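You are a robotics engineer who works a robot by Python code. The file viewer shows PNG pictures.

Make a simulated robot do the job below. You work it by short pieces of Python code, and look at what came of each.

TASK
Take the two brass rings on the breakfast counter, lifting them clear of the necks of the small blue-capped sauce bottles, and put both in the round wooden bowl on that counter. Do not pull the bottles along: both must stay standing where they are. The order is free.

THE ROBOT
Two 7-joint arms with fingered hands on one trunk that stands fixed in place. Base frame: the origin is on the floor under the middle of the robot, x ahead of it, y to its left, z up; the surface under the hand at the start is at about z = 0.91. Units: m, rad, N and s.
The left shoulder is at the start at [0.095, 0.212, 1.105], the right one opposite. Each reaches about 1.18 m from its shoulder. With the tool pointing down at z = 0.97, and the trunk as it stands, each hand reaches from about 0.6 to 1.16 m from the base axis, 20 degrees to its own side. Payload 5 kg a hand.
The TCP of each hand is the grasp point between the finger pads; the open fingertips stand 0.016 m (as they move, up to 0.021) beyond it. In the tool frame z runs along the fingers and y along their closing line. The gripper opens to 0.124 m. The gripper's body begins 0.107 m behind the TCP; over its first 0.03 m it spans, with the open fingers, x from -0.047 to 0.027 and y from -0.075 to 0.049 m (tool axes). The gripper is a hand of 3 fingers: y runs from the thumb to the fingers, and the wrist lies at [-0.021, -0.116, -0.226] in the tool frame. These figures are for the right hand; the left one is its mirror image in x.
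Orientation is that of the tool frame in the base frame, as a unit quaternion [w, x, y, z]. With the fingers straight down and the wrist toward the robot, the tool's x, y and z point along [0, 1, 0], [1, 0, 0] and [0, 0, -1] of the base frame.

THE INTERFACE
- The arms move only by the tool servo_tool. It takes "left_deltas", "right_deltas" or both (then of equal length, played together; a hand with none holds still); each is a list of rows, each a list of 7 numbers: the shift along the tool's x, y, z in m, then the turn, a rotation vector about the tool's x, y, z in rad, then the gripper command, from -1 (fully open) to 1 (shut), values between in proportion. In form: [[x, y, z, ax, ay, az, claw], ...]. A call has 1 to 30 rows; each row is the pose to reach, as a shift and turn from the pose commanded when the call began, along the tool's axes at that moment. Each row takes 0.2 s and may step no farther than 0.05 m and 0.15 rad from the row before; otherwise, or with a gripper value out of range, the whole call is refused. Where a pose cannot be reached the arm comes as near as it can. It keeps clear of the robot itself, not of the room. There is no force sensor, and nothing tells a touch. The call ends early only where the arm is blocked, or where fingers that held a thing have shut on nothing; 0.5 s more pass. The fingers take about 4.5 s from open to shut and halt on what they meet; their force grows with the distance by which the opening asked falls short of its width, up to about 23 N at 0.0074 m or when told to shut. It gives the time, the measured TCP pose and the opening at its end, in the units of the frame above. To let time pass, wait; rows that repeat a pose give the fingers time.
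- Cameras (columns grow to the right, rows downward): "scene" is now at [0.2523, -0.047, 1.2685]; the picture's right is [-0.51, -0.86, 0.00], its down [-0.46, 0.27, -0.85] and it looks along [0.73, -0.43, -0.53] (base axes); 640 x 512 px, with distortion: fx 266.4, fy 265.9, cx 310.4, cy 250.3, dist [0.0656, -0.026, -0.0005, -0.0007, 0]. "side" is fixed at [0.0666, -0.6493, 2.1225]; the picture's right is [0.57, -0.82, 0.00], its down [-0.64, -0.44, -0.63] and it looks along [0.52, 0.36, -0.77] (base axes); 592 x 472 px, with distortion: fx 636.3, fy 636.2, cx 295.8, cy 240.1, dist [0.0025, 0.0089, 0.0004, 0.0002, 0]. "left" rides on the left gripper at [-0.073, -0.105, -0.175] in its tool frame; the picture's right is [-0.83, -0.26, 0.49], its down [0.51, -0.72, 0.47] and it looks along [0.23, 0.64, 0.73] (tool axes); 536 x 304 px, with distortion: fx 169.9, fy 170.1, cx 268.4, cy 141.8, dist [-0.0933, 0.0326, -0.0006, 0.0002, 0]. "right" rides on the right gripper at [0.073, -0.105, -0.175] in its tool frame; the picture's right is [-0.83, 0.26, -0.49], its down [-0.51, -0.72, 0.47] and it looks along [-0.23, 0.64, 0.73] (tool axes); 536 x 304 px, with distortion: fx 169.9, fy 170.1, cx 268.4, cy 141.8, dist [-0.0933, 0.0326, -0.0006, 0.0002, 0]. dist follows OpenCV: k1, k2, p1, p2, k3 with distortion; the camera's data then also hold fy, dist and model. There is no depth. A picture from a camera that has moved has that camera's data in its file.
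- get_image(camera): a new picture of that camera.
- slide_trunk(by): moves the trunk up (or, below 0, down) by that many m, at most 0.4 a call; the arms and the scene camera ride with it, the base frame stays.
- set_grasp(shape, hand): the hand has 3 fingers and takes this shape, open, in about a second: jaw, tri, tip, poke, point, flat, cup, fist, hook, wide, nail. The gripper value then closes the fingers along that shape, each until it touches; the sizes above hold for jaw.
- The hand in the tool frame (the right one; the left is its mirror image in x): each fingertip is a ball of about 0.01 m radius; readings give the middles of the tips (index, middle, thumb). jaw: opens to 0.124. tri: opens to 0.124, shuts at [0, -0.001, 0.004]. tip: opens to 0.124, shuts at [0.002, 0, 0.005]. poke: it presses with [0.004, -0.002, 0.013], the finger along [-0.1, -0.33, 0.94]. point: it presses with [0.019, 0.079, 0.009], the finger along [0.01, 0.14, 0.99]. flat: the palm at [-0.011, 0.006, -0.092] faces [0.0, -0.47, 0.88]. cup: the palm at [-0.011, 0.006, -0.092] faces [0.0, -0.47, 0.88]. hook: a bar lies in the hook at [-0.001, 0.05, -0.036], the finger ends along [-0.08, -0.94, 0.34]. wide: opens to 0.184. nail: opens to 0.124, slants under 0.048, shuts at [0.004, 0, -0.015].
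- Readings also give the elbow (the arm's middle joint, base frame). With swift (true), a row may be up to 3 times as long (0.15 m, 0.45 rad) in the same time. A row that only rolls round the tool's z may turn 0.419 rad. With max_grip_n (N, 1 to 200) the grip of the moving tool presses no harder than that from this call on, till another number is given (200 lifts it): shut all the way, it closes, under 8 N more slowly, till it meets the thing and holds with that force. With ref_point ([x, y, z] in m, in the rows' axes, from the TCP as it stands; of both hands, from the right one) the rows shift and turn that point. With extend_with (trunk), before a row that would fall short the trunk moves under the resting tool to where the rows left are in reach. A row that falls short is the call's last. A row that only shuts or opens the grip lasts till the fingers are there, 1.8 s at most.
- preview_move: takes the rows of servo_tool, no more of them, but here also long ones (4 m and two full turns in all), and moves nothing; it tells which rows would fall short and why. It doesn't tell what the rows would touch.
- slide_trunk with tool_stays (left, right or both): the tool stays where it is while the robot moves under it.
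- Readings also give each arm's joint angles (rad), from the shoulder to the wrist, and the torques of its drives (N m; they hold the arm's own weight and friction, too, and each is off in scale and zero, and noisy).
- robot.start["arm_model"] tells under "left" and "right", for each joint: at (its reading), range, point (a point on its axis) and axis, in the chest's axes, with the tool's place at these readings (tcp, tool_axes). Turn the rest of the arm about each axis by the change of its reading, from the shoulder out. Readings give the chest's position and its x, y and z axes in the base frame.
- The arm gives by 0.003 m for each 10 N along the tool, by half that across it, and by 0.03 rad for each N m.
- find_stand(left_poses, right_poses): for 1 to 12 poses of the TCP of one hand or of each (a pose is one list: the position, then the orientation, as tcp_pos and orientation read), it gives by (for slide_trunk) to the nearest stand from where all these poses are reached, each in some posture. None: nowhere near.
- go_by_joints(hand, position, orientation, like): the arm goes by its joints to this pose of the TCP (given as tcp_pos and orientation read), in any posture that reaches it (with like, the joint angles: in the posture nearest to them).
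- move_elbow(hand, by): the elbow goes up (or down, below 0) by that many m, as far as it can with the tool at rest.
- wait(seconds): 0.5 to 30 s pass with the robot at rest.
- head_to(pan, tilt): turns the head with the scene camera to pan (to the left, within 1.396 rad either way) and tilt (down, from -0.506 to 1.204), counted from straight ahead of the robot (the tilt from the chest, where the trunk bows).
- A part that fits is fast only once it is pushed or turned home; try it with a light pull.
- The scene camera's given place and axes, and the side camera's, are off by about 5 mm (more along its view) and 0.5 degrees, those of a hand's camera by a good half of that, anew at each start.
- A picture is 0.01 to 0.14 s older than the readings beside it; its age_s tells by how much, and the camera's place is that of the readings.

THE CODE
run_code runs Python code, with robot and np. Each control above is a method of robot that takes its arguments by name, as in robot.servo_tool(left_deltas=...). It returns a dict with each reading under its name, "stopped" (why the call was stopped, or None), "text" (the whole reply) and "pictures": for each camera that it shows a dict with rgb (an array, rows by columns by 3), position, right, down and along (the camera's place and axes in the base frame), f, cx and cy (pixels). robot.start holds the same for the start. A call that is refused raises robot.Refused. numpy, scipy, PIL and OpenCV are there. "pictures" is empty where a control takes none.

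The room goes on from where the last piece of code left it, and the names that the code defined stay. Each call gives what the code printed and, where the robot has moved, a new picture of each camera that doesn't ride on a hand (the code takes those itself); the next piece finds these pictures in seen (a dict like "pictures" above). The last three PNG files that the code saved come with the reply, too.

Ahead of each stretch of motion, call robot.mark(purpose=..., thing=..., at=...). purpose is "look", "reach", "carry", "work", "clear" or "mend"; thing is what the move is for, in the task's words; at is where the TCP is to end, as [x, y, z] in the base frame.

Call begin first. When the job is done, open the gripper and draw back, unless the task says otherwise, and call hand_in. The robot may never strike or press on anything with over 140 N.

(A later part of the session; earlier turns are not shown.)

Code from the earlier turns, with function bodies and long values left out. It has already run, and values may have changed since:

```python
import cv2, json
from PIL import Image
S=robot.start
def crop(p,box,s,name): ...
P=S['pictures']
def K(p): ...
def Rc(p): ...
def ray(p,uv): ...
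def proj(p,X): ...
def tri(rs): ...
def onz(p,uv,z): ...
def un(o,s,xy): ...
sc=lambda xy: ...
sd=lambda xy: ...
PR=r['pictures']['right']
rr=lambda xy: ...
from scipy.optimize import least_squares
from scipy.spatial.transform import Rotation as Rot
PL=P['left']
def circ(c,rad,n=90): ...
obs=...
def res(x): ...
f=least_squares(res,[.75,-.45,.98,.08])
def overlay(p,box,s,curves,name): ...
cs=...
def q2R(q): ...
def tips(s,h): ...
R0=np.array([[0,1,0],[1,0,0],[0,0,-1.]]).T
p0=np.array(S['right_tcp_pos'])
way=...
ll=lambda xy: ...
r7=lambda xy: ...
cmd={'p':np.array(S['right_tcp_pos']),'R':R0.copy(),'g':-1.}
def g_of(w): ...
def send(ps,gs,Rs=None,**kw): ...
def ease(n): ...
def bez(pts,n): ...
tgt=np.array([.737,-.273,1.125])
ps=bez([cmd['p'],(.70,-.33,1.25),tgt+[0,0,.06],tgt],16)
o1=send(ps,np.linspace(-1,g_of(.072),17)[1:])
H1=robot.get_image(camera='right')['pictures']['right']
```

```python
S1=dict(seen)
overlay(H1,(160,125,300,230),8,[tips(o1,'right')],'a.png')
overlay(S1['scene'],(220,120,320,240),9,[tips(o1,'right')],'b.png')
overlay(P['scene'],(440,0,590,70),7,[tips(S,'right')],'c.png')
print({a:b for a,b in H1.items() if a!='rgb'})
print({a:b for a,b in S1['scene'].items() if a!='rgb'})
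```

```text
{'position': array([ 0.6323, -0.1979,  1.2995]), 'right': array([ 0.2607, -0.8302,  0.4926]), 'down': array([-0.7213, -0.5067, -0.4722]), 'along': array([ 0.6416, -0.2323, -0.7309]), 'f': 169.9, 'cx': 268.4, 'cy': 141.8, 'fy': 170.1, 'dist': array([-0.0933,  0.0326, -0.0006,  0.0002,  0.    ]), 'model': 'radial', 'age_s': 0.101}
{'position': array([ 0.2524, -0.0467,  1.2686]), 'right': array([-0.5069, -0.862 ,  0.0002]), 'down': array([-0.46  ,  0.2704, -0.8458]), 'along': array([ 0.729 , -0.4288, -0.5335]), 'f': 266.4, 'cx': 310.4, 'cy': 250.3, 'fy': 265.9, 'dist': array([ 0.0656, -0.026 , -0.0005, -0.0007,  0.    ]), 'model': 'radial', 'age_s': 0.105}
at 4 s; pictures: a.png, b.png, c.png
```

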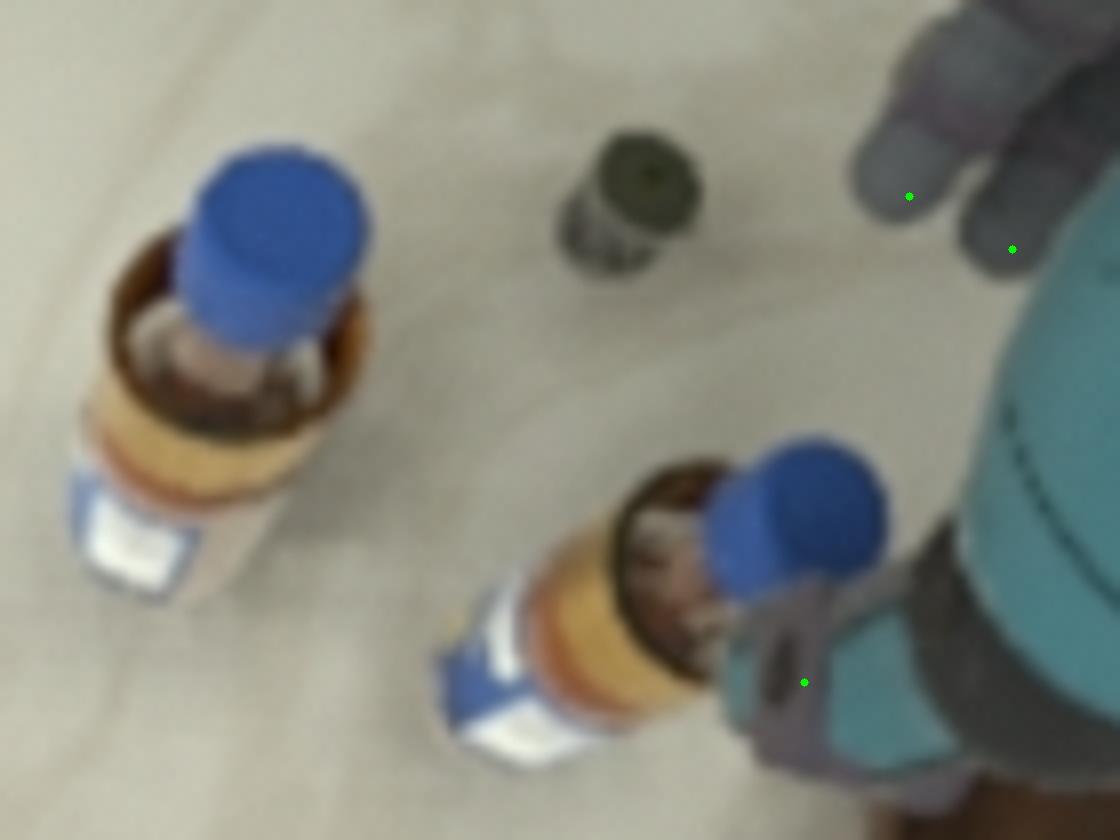

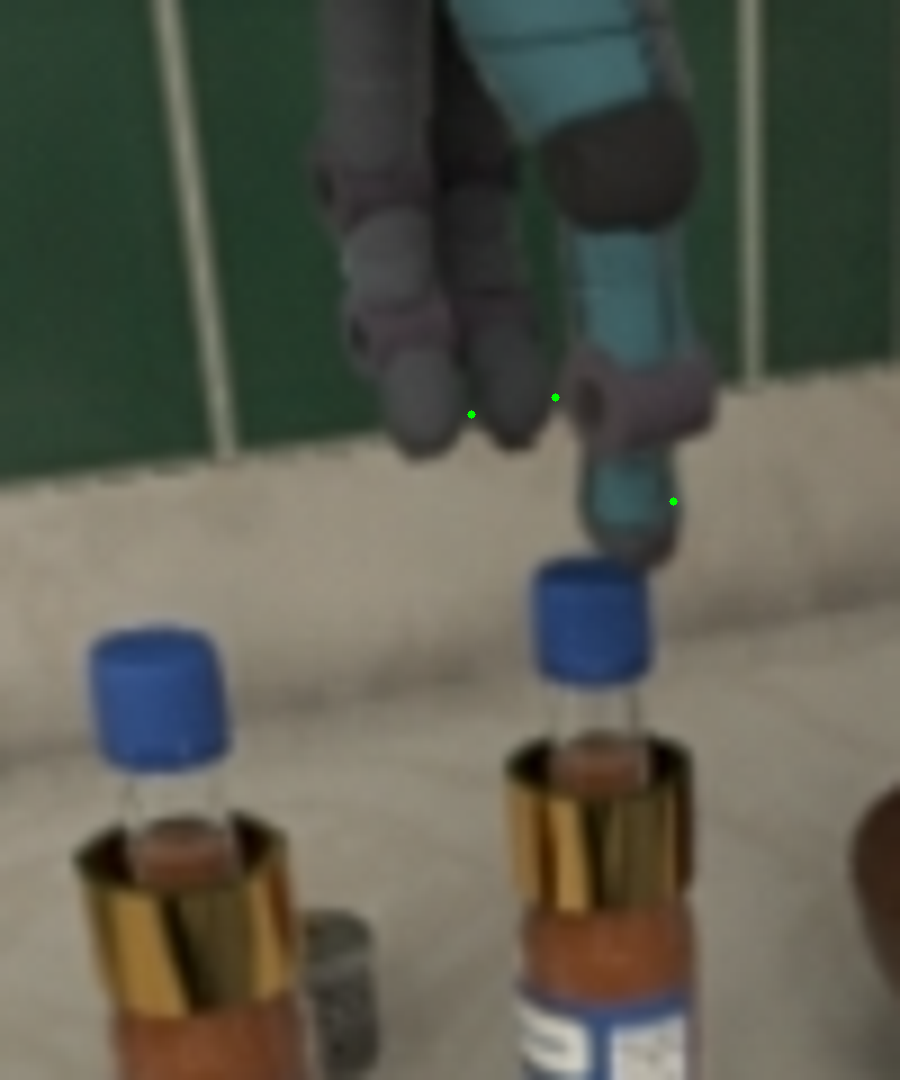

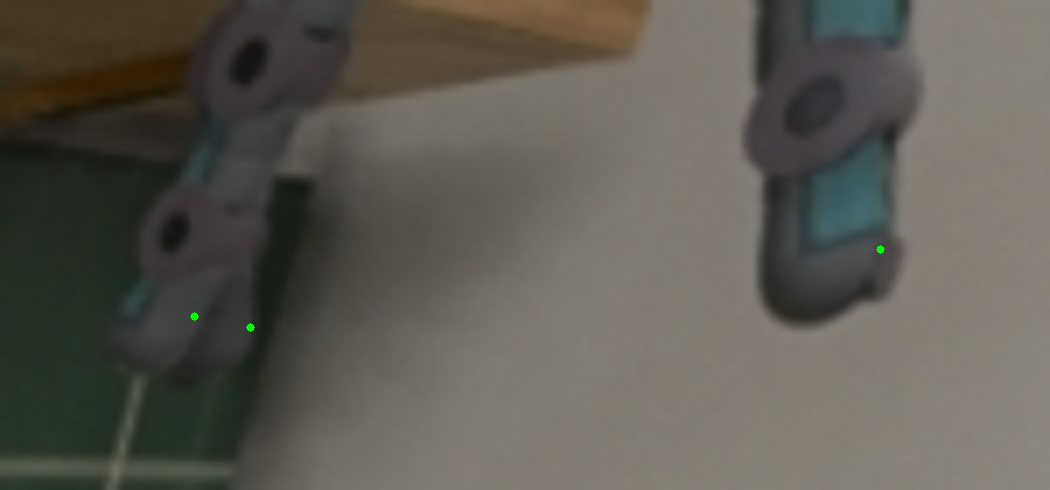

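```python
def adj(p,e,dp=np.zeros(3)):
    R=Rc(p); R2=Rot.from_rotvec(e[3:]).as_matrix()@R
    q=dict(p); q['position']=np.array(p['position'])+R.T@e[:3]+dp; q['right'],q['down'],q['along']=R2
    return q
views={'sc0':('scene',P['scene']),'sc1':('scene',S1['scene']),'sd':('side',P['side']),'r0':('right',PR),'r1':('right',H1),'l':('left',PL)}
O=[]
def add(v,o,s,d,sig=.35):
    for k,xy in d.items(): O.append((v,k,np.array(un(o,s,xy)),sig))
add('sc0',(210,165),8,dict(cA=(216,214),cB=(604,148),rA=(241,398),rB=(612,320)))
add('sd',(265,235),8,dict(cA=(237,135),cB=(562,310),rA=(238,243),rB=(557,420),pot=(717,239)))
add('r0',(70,45),7,dict(cA=(153,122),cB=(445,292),rA=(191,225),rB=(455,375),pot=(620,312)))
add('r1',(160,125),8,dict(cA=(285,218),cB=(824,508),rA=(240,330),pot=(650,180)))
add('l',(400,110),8,dict(cA=(636,423),rA=(545,506),pot=(199,135)))
add('sc0',(440,0),7,dict(t0_0=(160,328),t0_1=(212,340),t0_2=(820,268)),1.2)
add('sc1',(220,120),9,dict(t1_0=(421,414),t1_1=(510,403),t1_2=(628,515)),.6)
add('sd',(130,40),7,dict(tl_0=(713,500),tl_1=(650,475),tl_2=(373,757)),1.2)
add('r1',(160,125),8,dict(t1_0=(902,175),t1_1=(1008,232)),1.)
add('r0',(220,80),5,dict(t0_0=(284,266),t0_1=(348,308),t0_2=(160,782)),1.)
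T={'t0':tips(S,'right'),'t1':tips(o1,'right'),'tl':tips(S,'left')}
cams=['scene','side','right','left']
def unpack(x):
    E={c:x[6*i:6*i+6] for i,c in enumerate(cams)}; y=x[24:]
    X=dict(cA=[y[0],y[1],y[4]],cB=[y[2],y[3],y[4]],rA=[y[0],y[1],y[5]],rB=[y[2],y[3],y[5]],pot=y[6:9])
    n=y[9:].reshape(-1,3)
    dv={v:n[i] for i,v in enumerate(views)}
    for j,t in enumerate(T):
        for i in range(3): X[f'{t}_{i}']=T[t][i]+n[len(views)+j]
    return E,X,dv,n
def resb(x):
    E,X,dv,n=unpack(x); out=[]
    A={v:adj(p,E[c],dv[v]) for v,(c,p) in views.items()}
    for v,k,uv,s in O: out+=list((proj(A[v],X[k])[0]-uv)/s)
    for c in cams:
        m=1 if c in('scene','side') else .55
        out+=list(E[c]/(m*np.array([.004,.004,.007,.007,.007,.007])))
    out+=list(n.ravel()/.0008)
    return np.array(out)
def solve():
    x0=np.r_[np.zeros(24),.735,-.18,.735,-.28,1.095,1.045,.88,-.23,.94,np.zeros(3*(len(views)+len(T)))]
    f=least_squares(resb,x0,x_scale=.001); sdv=np.sqrt(np.diag(np.linalg.inv(f.jac.T@f.jac)))
    E,X,dv,n=unpack(f.x); print('cost',f.cost,f.x[24:33],sdv[24:33]); print(E); print(n)
    for i,(v,k,uv,s) in enumerate(O):
        if np.abs(f.fun[2*i:2*i+2]).max()>1.3: print(v,k,f.fun[2*i:2*i+2]*s)
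    return E,X,dv
E,X,dv=solve()
def model(X):
    cs=[]
    for k in 'AB':
        c=np.array(X['c'+k]);q=np.array(X['r'+k])
        cs+=[circ(c,.013,40),circ(q,.022,60),circ(q-[0,0,.028],.022,60),circ((c[0],c[1],.91),.0215,40)]
    return cs
overlay(adj(H1,E['right'],dv['r1']),(160,125,300,230),8,model(X),'a.png')
overlay(adj(P['scene'],E['scene'],dv['sc0']),(210,165,330,290),8,model(X),'b.png')
obs2=[(adj(obs[0][0],E['scene']),obs[0][1]),(adj(obs[1][0],E['side']),obs[1][1]),(adj(obs[2][0],E['right']),obs[2][1])]
f=least_squares(lambda x:np.array([np.linalg.norm(onz(p,uv,x[2])[:2]-x[:2])-x[3] for p,l in obs2 for uv in l]),[.75,-.45,.98,.08]);print('bowl',f.x,np.abs(f.fun).max())
bowl=f.x
```

```text
cost 21.858844121760963 [ 0.7311 -0.1801  0.7313 -0.2798  1.0957  1.0501  0.8723 -0.2493  0.9524] [0.0012 0.0009 0.0012 0.0009 0.0014 0.0015 0.0018 0.0011 0.0022]
{'scene': array([ 0.0036, -0.0011,  0.0004, -0.0008, -0.0105,  0.0006]), 'side': array([ 0.0001,  0.0018,  0.0024, -0.0018,  0.0051,  0.0022]), 'right': array([-0.    ,  0.0024,  0.0019,  0.0032, -0.0036,  0.0012]), 'left': array([-0.0006,  0.001 , -0.0004, -0.0003,  0.005 , -0.0034])}
[[ 0.      0.0003 -0.0001]
 [-0.0001 -0.0004  0.0002]
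 [-0.     -0.     -0.0001]
 [-0.0002  0.0002 -0.0002]
 [ 0.     -0.0004  0.    ]
 [-0.0001  0.0001 -0.    ]
 [ 0.0003 -0.0002  0.0002]
 [ 0.0001  0.0003 -0.    ]
 [-0.      0.0001  0.0001]]
l cA [0.8727 0.1181]
l rA [-1.0945 -0.24  ]
bowl [ 0.7322 -0.4601  0.9861  0.0924] 0.0036468030303062476
at 4 s; pictures: a.png, b.png
```

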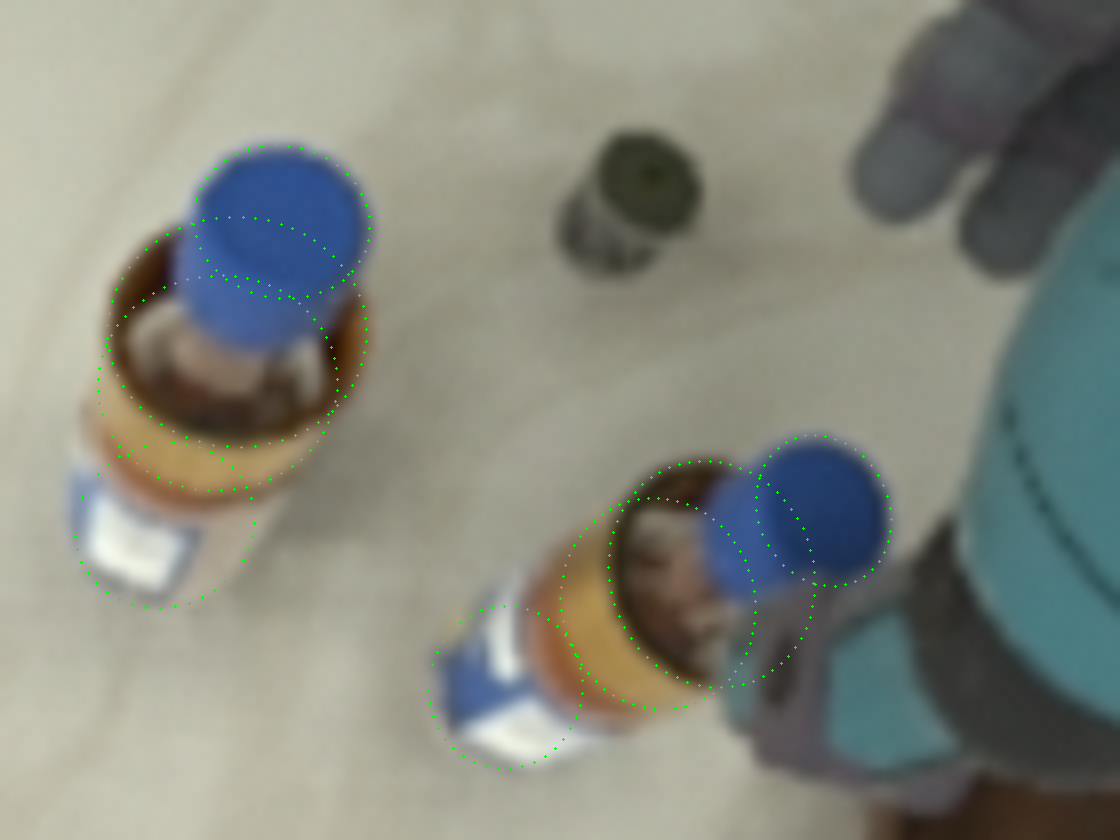

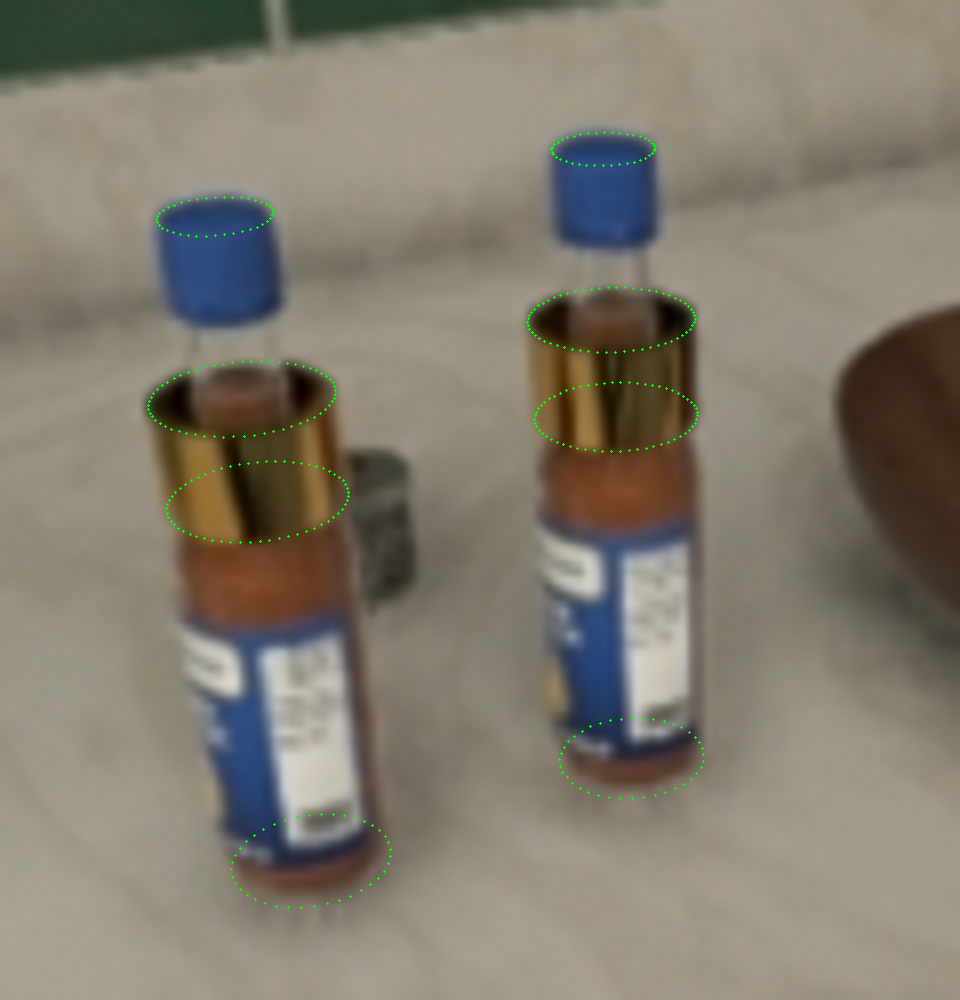

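```python
gB=np.array([.7293,-.277,1.042])
robot.mark(purpose='reach',thing='brass ring on the sauce bottle nearer the bowl',at=gB.tolist())
ps=bez([cmd['p'],gB+[0,0,.065],gB+[0,0,.04],gB],8)
o2=send(ps,np.linspace(cmd['g'],g_of(.062),9)[1:],max_grip_n=6)
def look(o,box=(200,120,320,230)):
    H=robot.get_image(camera='right')['pictures']['right']
    C=robot.get_image(camera='scene')['pictures']['scene']
    L=robot.get_image(camera='left')['pictures']['left']
    overlay(adj(H,E['right']),box,8,[tips(o,'right')],'a.png')
    u=proj(adj(C,E['scene']),o['right_tcp_pos'])[0].astype(int)
    overlay(adj(C,E['scene']),(u[0]-60,u[1]-55,u[0]+60,u[1]+65),8,[tips(o,'right')],'b.png')
    crop(L,(400,90,536,210),7,'c.png')
    return H,C,L
H2,C2,L2=look(o2)
```

```text
stopped None t 5.8
  right_tcp_pos [0.7293, -0.2775, 1.0426]
  right_orientation [0.0, 0.707, 0.707, 0.0]
  right_width 0.0623
  right_fingertips [[0.0083, 0.0408, 0.0051], [-0.0156, 0.0411, 0.0054], [-0.0003, -0.0421, 0.0042]]
  right_joint angles [0.162, 2.323, 0.494, 2.021, 1.58, -0.798, 1.023]
  right_elbow [0.2716, -0.5475, 1.4]
  chest position [0.08, -0.0005, 1.117]
at 6 s; pictures: scene, side, a.png, b.png, c.png
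```

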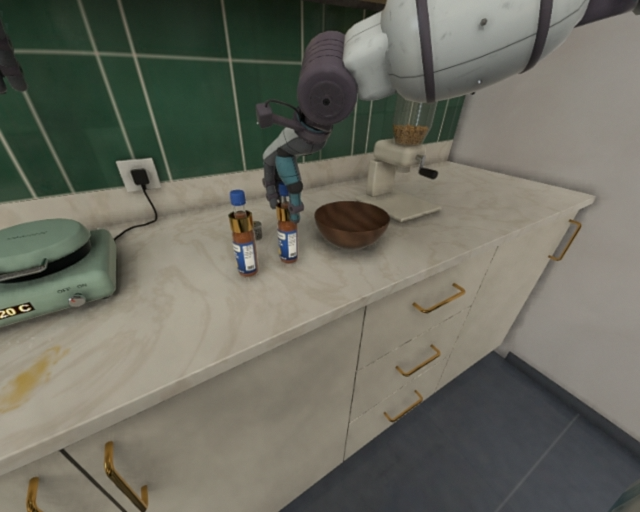

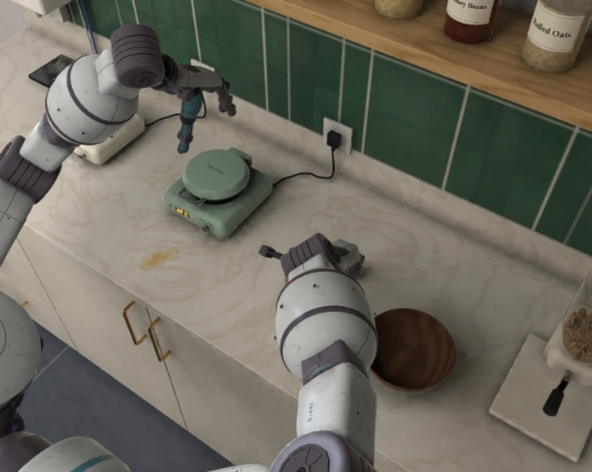

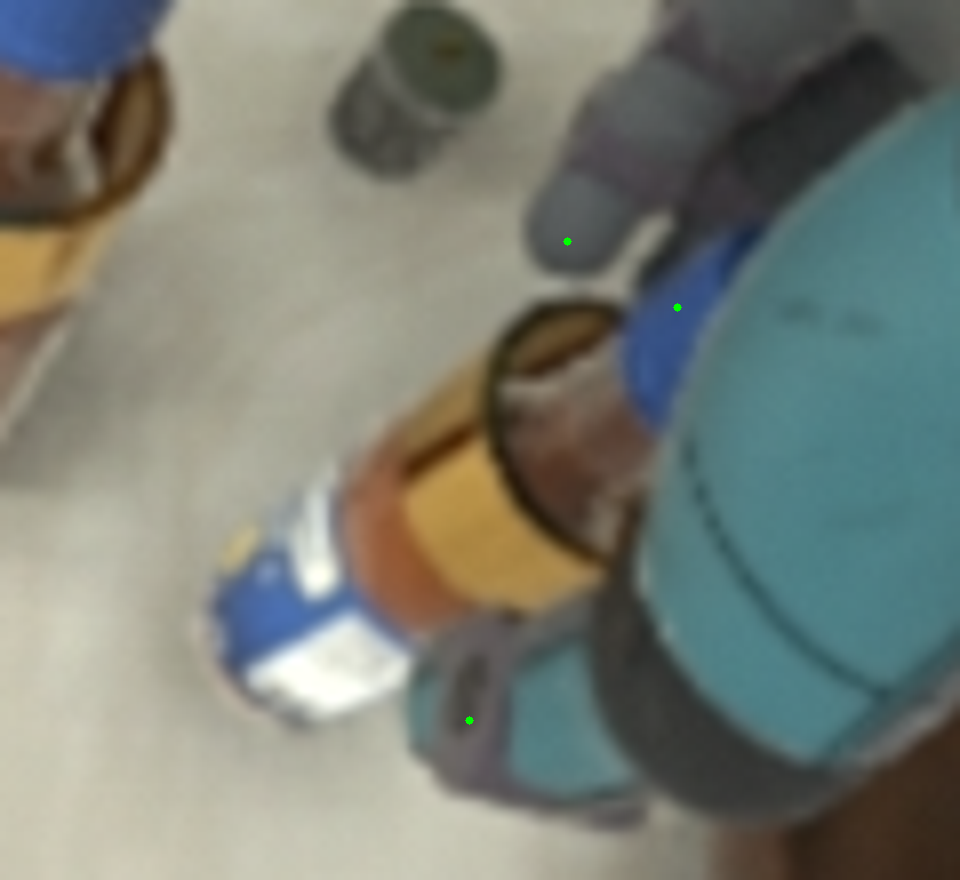

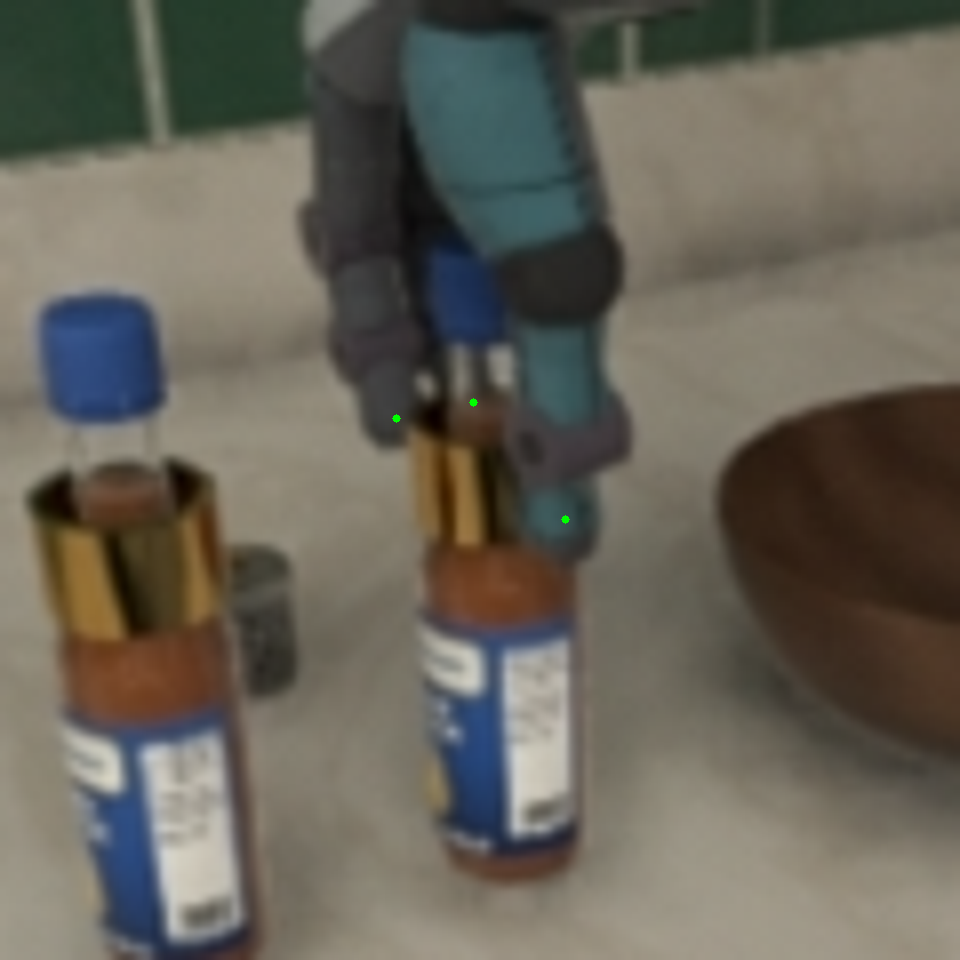

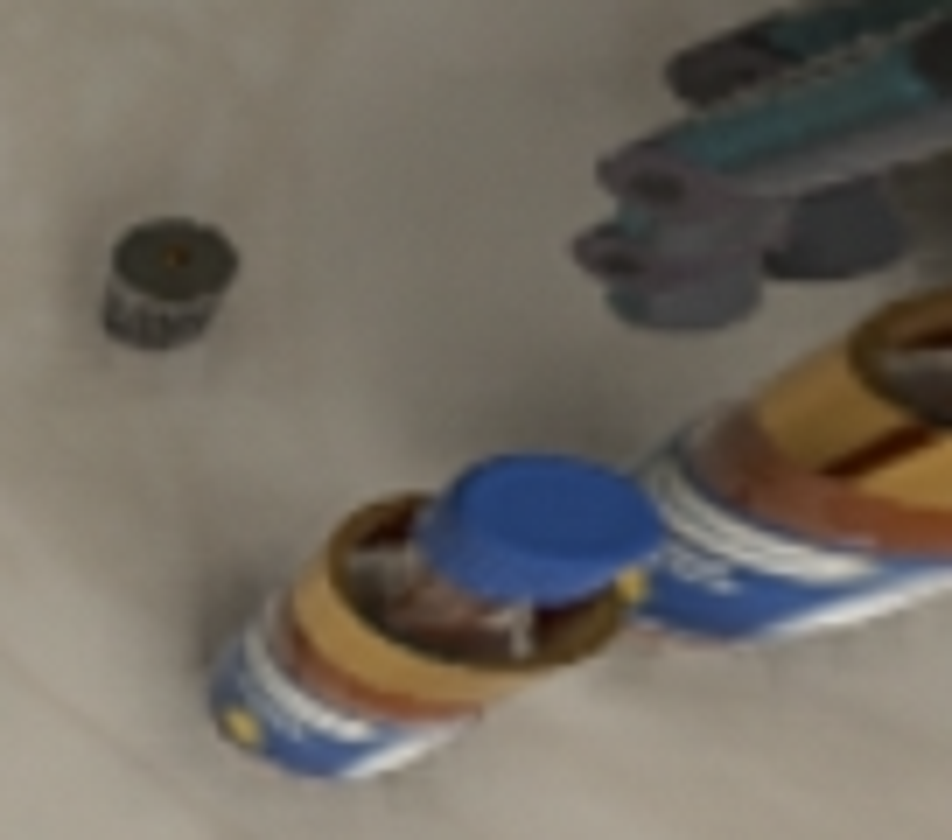

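```python
overlay(adj(H2,E['right']),(150,80,320,230),6,model(X)+[tips(o2,'right')],'a.png')
overlay(adj(L2,E['left']),(400,90,536,210),7,model(X)+[tips(o2,'right')],'b.png')
print(H2['position']-cmd['p'],H1['position']-tgt,PR['position']-p0)
print(np.linalg.norm(tips(o2,'right')[:,:2]-X['rB'][:2],axis=1),tips(o2,'right'))
```

```text
[-0.1029  0.0731  0.1749] [-0.1047  0.0751  0.1745] [-0.105   0.074   0.1748]
[0.0402 0.0413 0.0442] [[ 0.7701 -0.2692  1.0375]
 [ 0.7704 -0.2931  1.0372]
 [ 0.6872 -0.2778  1.0384]]
at 6 s; pictures: a.png, b.png
```

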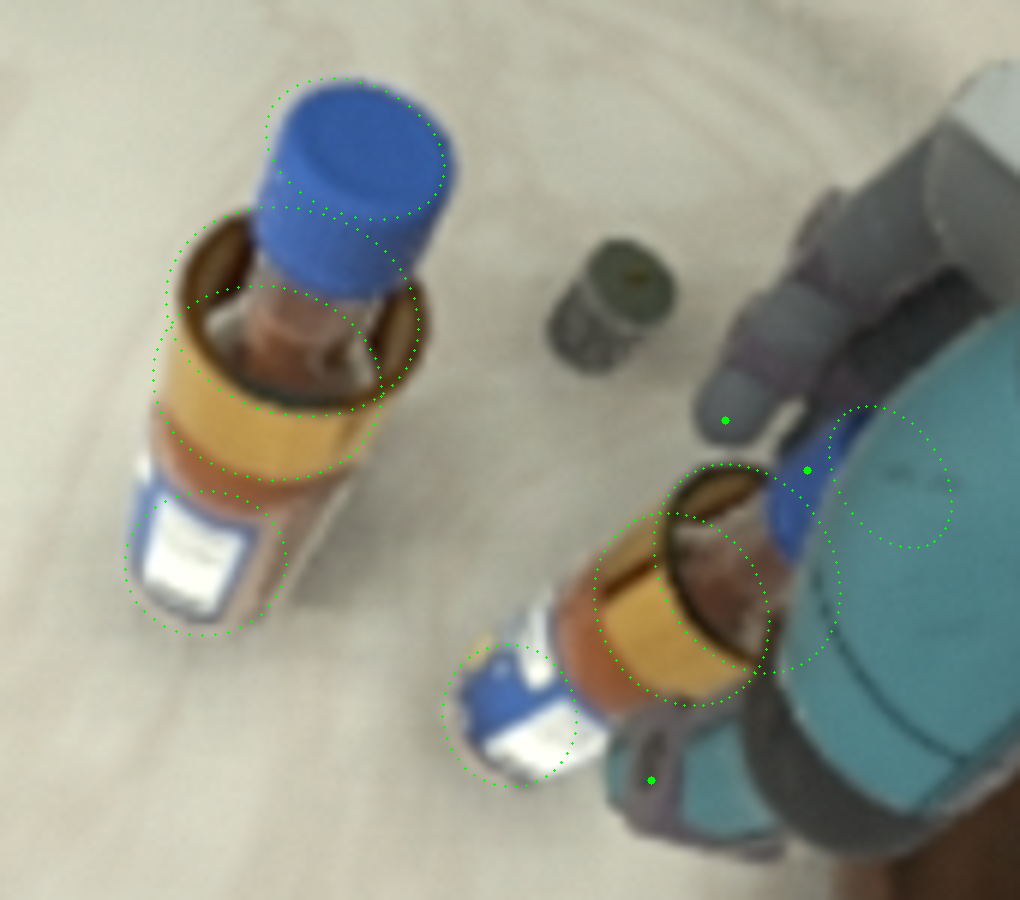

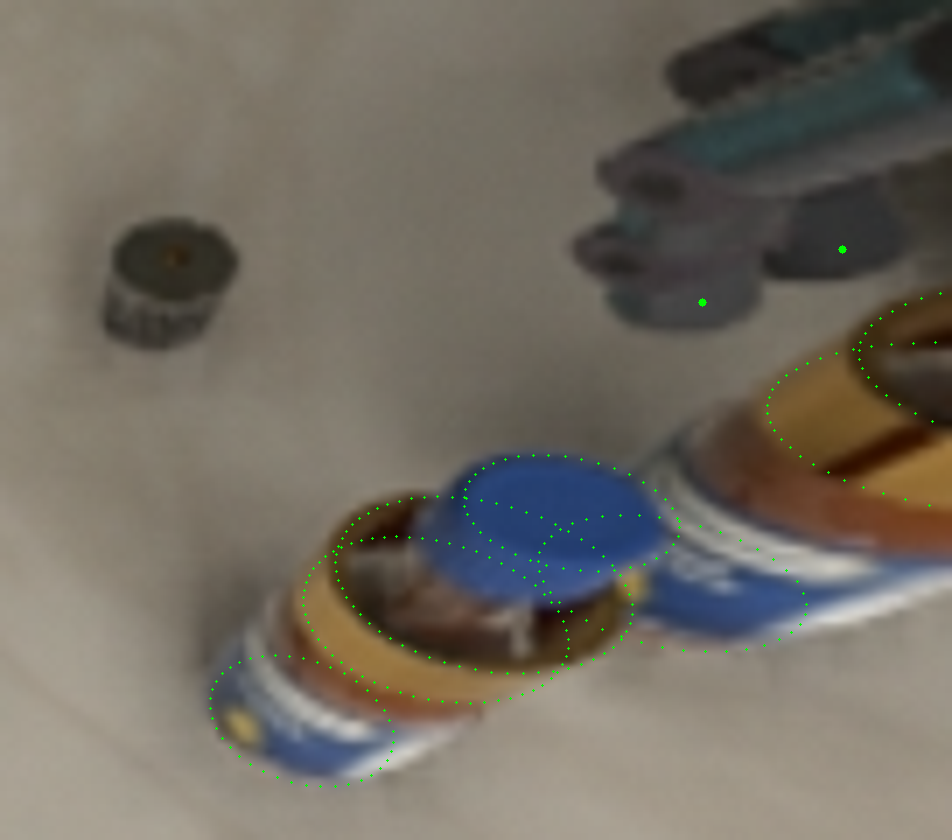

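```python
gB=np.array([.7303,-.2772,1.042])
robot.mark(purpose='reach',thing='brass ring on the sauce bottle nearer the bowl',at=gB.tolist())
o3=send([gB,gB],[g_of(.054),1.],max_grip_n=6)
H3,C3,L3=look(o3)
```

```text
stopped None t 7.8
  right_tcp_pos [0.7306, -0.2773, 1.0421]
  right_orientation [0.0, 0.707, 0.707, 0.0]
  right_width 0.0345
  right_fingertips [[0.009, 0.0225, 0.0038], [-0.0154, 0.0235, 0.0047], [-0.0003, -0.0314, 0.0027]]
  right_joint angles [0.161, 2.323, 0.494, 2.019, 1.581, -0.796, 1.021]
  right_elbow [0.2713, -0.5497, 1.3961]
  chest position [0.08, -0.0004, 1.117]
at 8 s; pictures: scene, side, a.png, b.png, c.png
```

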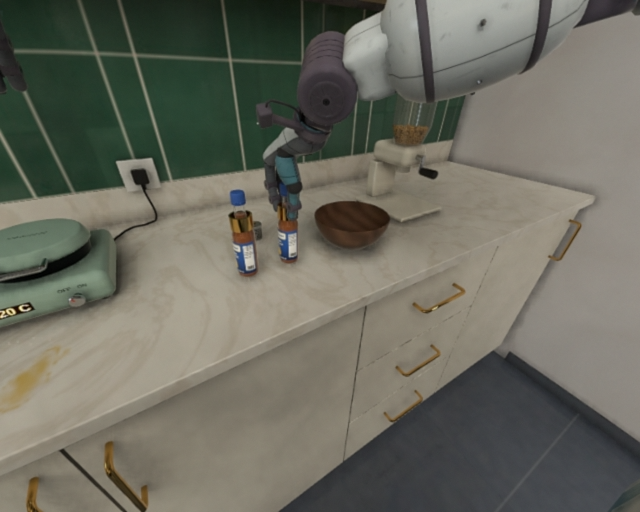

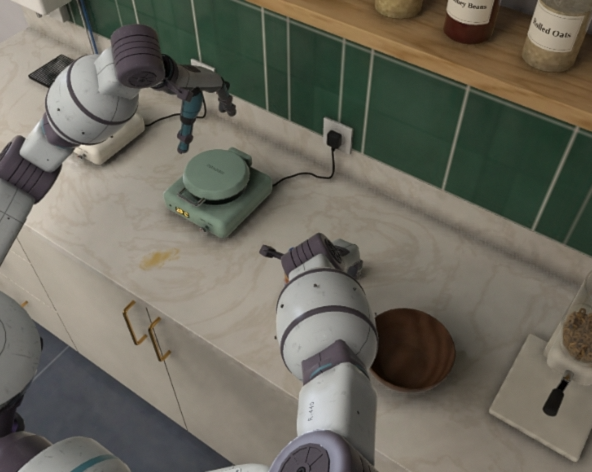

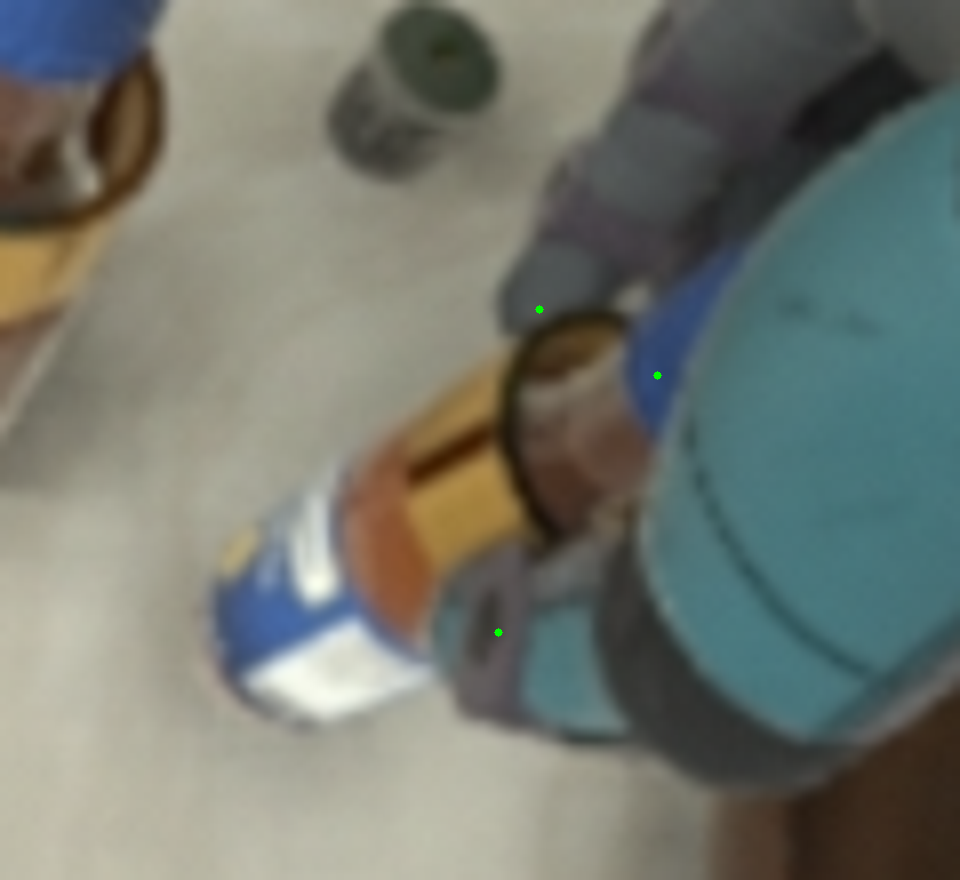

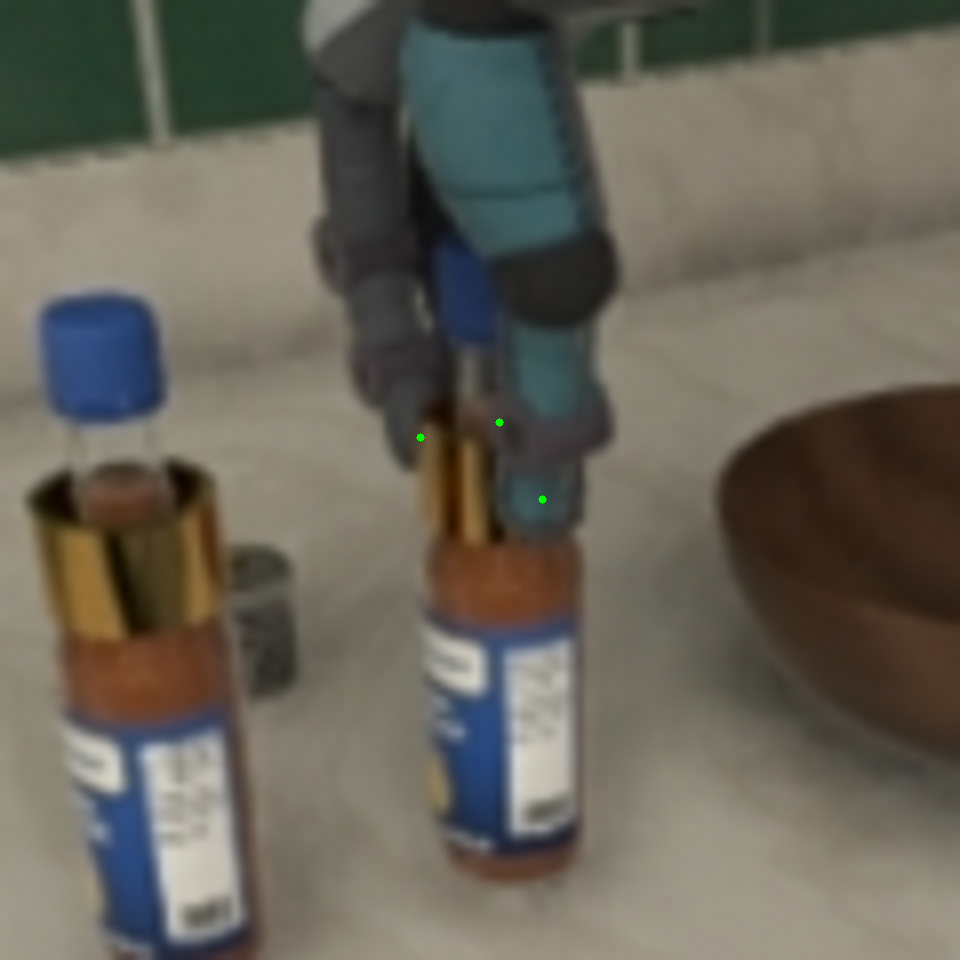

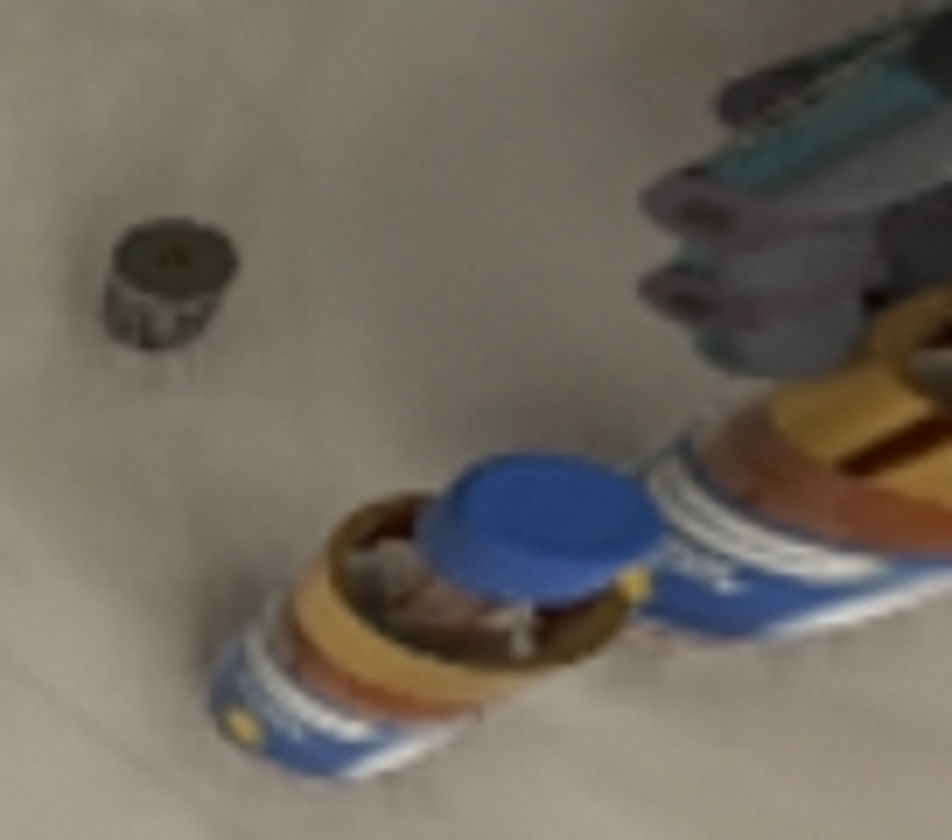

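```python
up=gB+[.001,.0015,0]
robot.mark(purpose='carry',thing='first brass ring, up clear of the bottle neck',at=(up+[0,0,.09]).tolist())
ps=[gB+[.0005,.0008,.002],up+[0,0,.007],up+[0,0,.014],up+[0,0,.021]]
o4=send(ps,[1.]*4)
H4,C4,L4=look(o4)
```

```text
stopped None t 9.0
  right_tcp_pos [0.7322, -0.2751, 1.0623]
  right_orientation [0.0, 0.707, 0.707, 0.0]
  right_width 0.0335
  right_fingertips [[0.0094, 0.0225, 0.0047], [-0.0154, 0.0235, 0.0047], [-0.0003, -0.0314, 0.0027]]
  right_joint angles [0.178, 2.33, 0.513, 1.998, 1.628, -0.822, 0.984]
  right_elbow [0.2703, -0.5492, 1.4016]
  chest position [0.0798, -0.0004, 1.117]
at 9 s; pictures: scene, side, a.png, b.png, c.png
```

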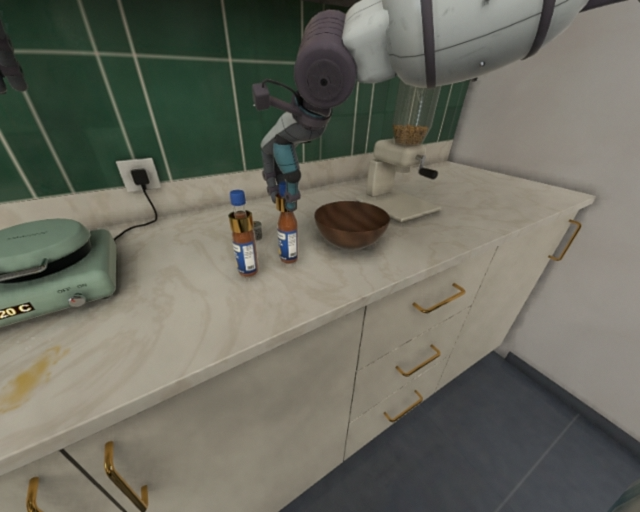

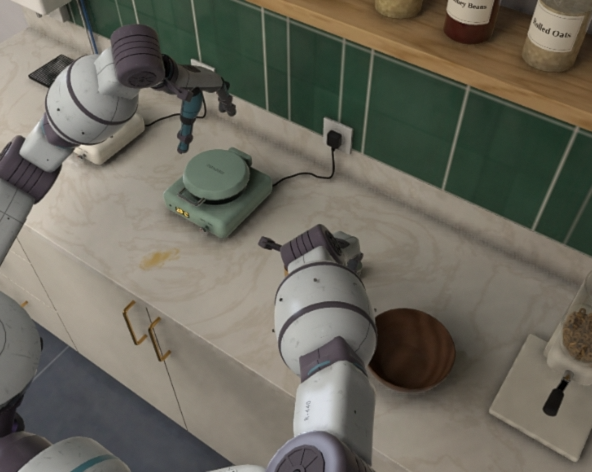

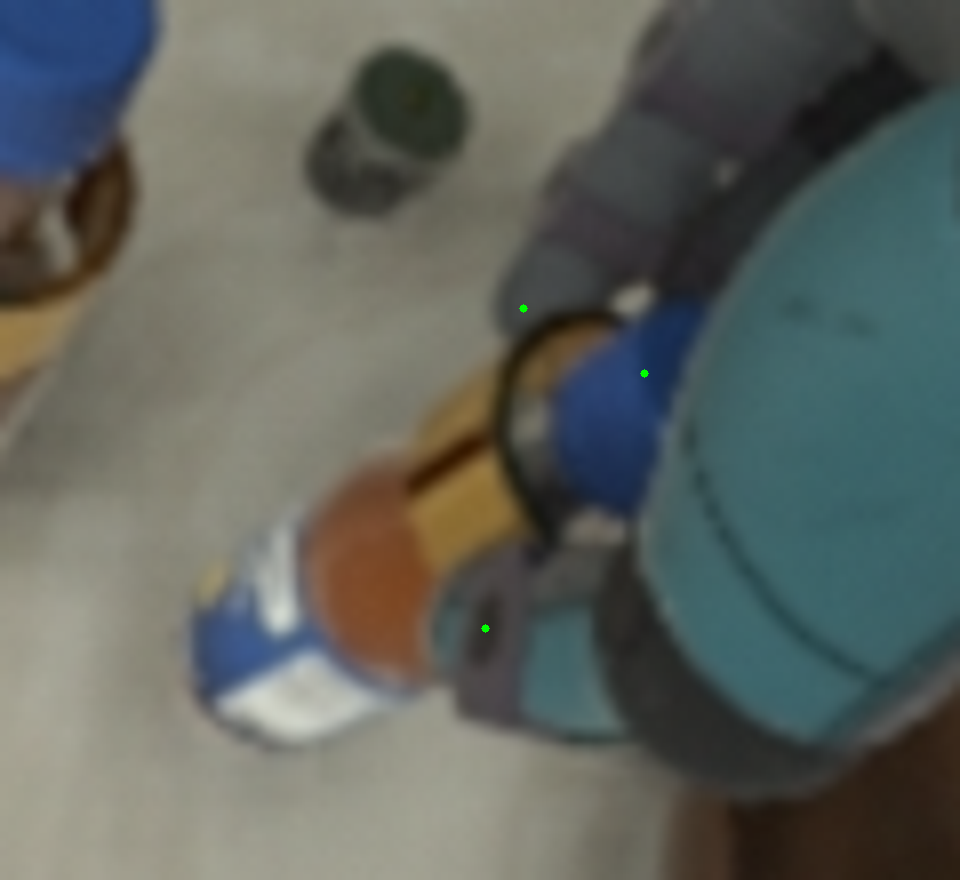

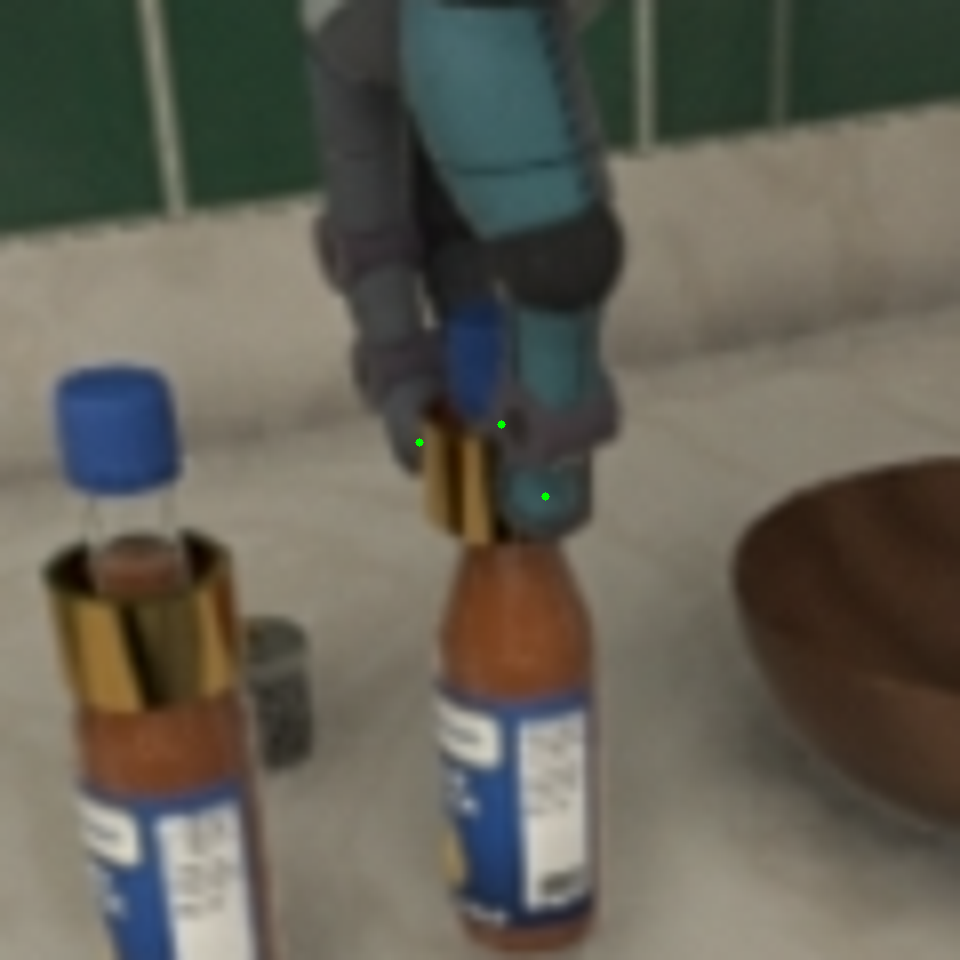

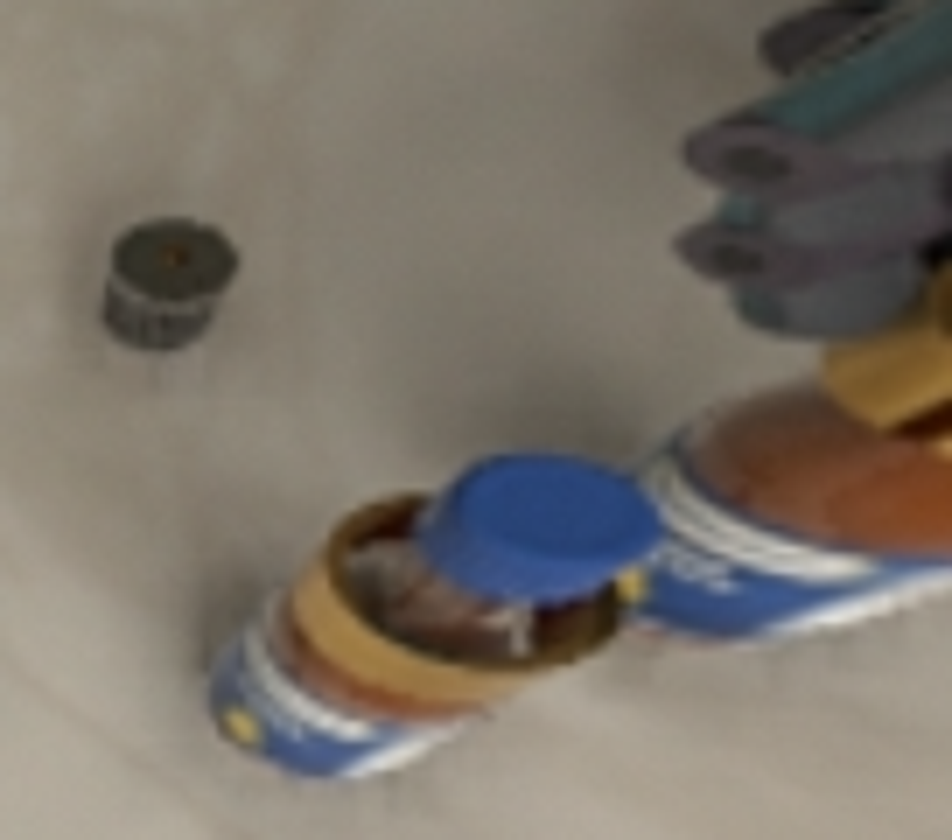

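```python
SD=adj(S1['side'],E['side']);SC=adj(P['scene'],E['scene'])
def warp(p,c,z,half=.1,n=200):
    g=np.linspace(-half,half,n);xx,yy=np.meshgrid(g,g,indexing='ij')
    Z=z(np.hypot(xx,yy)) if callable(z) else np.full_like(xx,z)
    uv=proj(p,np.c_[(c[0]-xx).ravel(),(c[1]-yy).ravel(),Z.ravel()]).reshape(n,n,2).astype(np.float32)
    return cv2.remap(p['rgb'],uv[...,0],uv[...,1],cv2.INTER_CUBIC)
def hp(a,s1=2,s2=10):
    a=np.log(a.astype(np.float32).mean(2)+5);return cv2.GaussianBlur(a,(0,0),s1)-cv2.GaussianBlur(a,(0,0),s2)
A1=adj(H1,E['right'],dv['r1']);AL=adj(PL,E['left']);A0=adj(PR,E['right'])
for z in np.arange(.9,.93,.003):
    a,b,c=[hp(warp(p,(.68,-.05),z,.07,140)) for p in(A1,AL,SC)]
    print(round(z,3),np.corrcoef([a.ravel(),b.ravel(),c.ravel()])[[0,0,1],[1,2,2]])
bc=bowl[:2]
cs=[circ((*bc,z),r_) for z,r_ in[(.986,.0924),(.95,.081),(.93,.067),(.913,.045)]]
overlay(SC,(300,180,420,270),8,cs,'a.png')
q=dict(SD);q['rgb']=np.clip(255*(SD['rgb']/110.)**.7,0,255).astype(np.uint8)
overlay(q,(350,295,470,405),8,[circ((*bc,.986),.0924),circ((*bc,.92),.045,30)],'b.png')
q=dict(A0);q['rgb']=np.clip(255*(A0['rgb']/130.)**.7,0,255).astype(np.uint8)
overlay(q,(150,110,230,180),11,[circ((*bc,.986),.0924),circ((*bc,.92),.045,30)],'c.png')
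```

```text
0.9 [0.0536 0.0176 0.4385]
0.903 [0.0569 0.0449 0.6052]
0.906 [0.0585 0.062  0.7877]
0.909 [0.0556 0.0649 0.9007]
0.912 [0.0491 0.0615 0.8653]
0.915 [0.0383 0.0636 0.7049]
0.918 [0.0275 0.0487 0.5135]
0.921 [0.0162 0.0218 0.3666]
0.924 [ 0.0073 -0.0068  0.2698]
0.927 [ 0.0024 -0.0132  0.1873]
0.93 [-0.0011  0.0019  0.1148]
at 9 s; pictures: a.png, b.png, c.png
```

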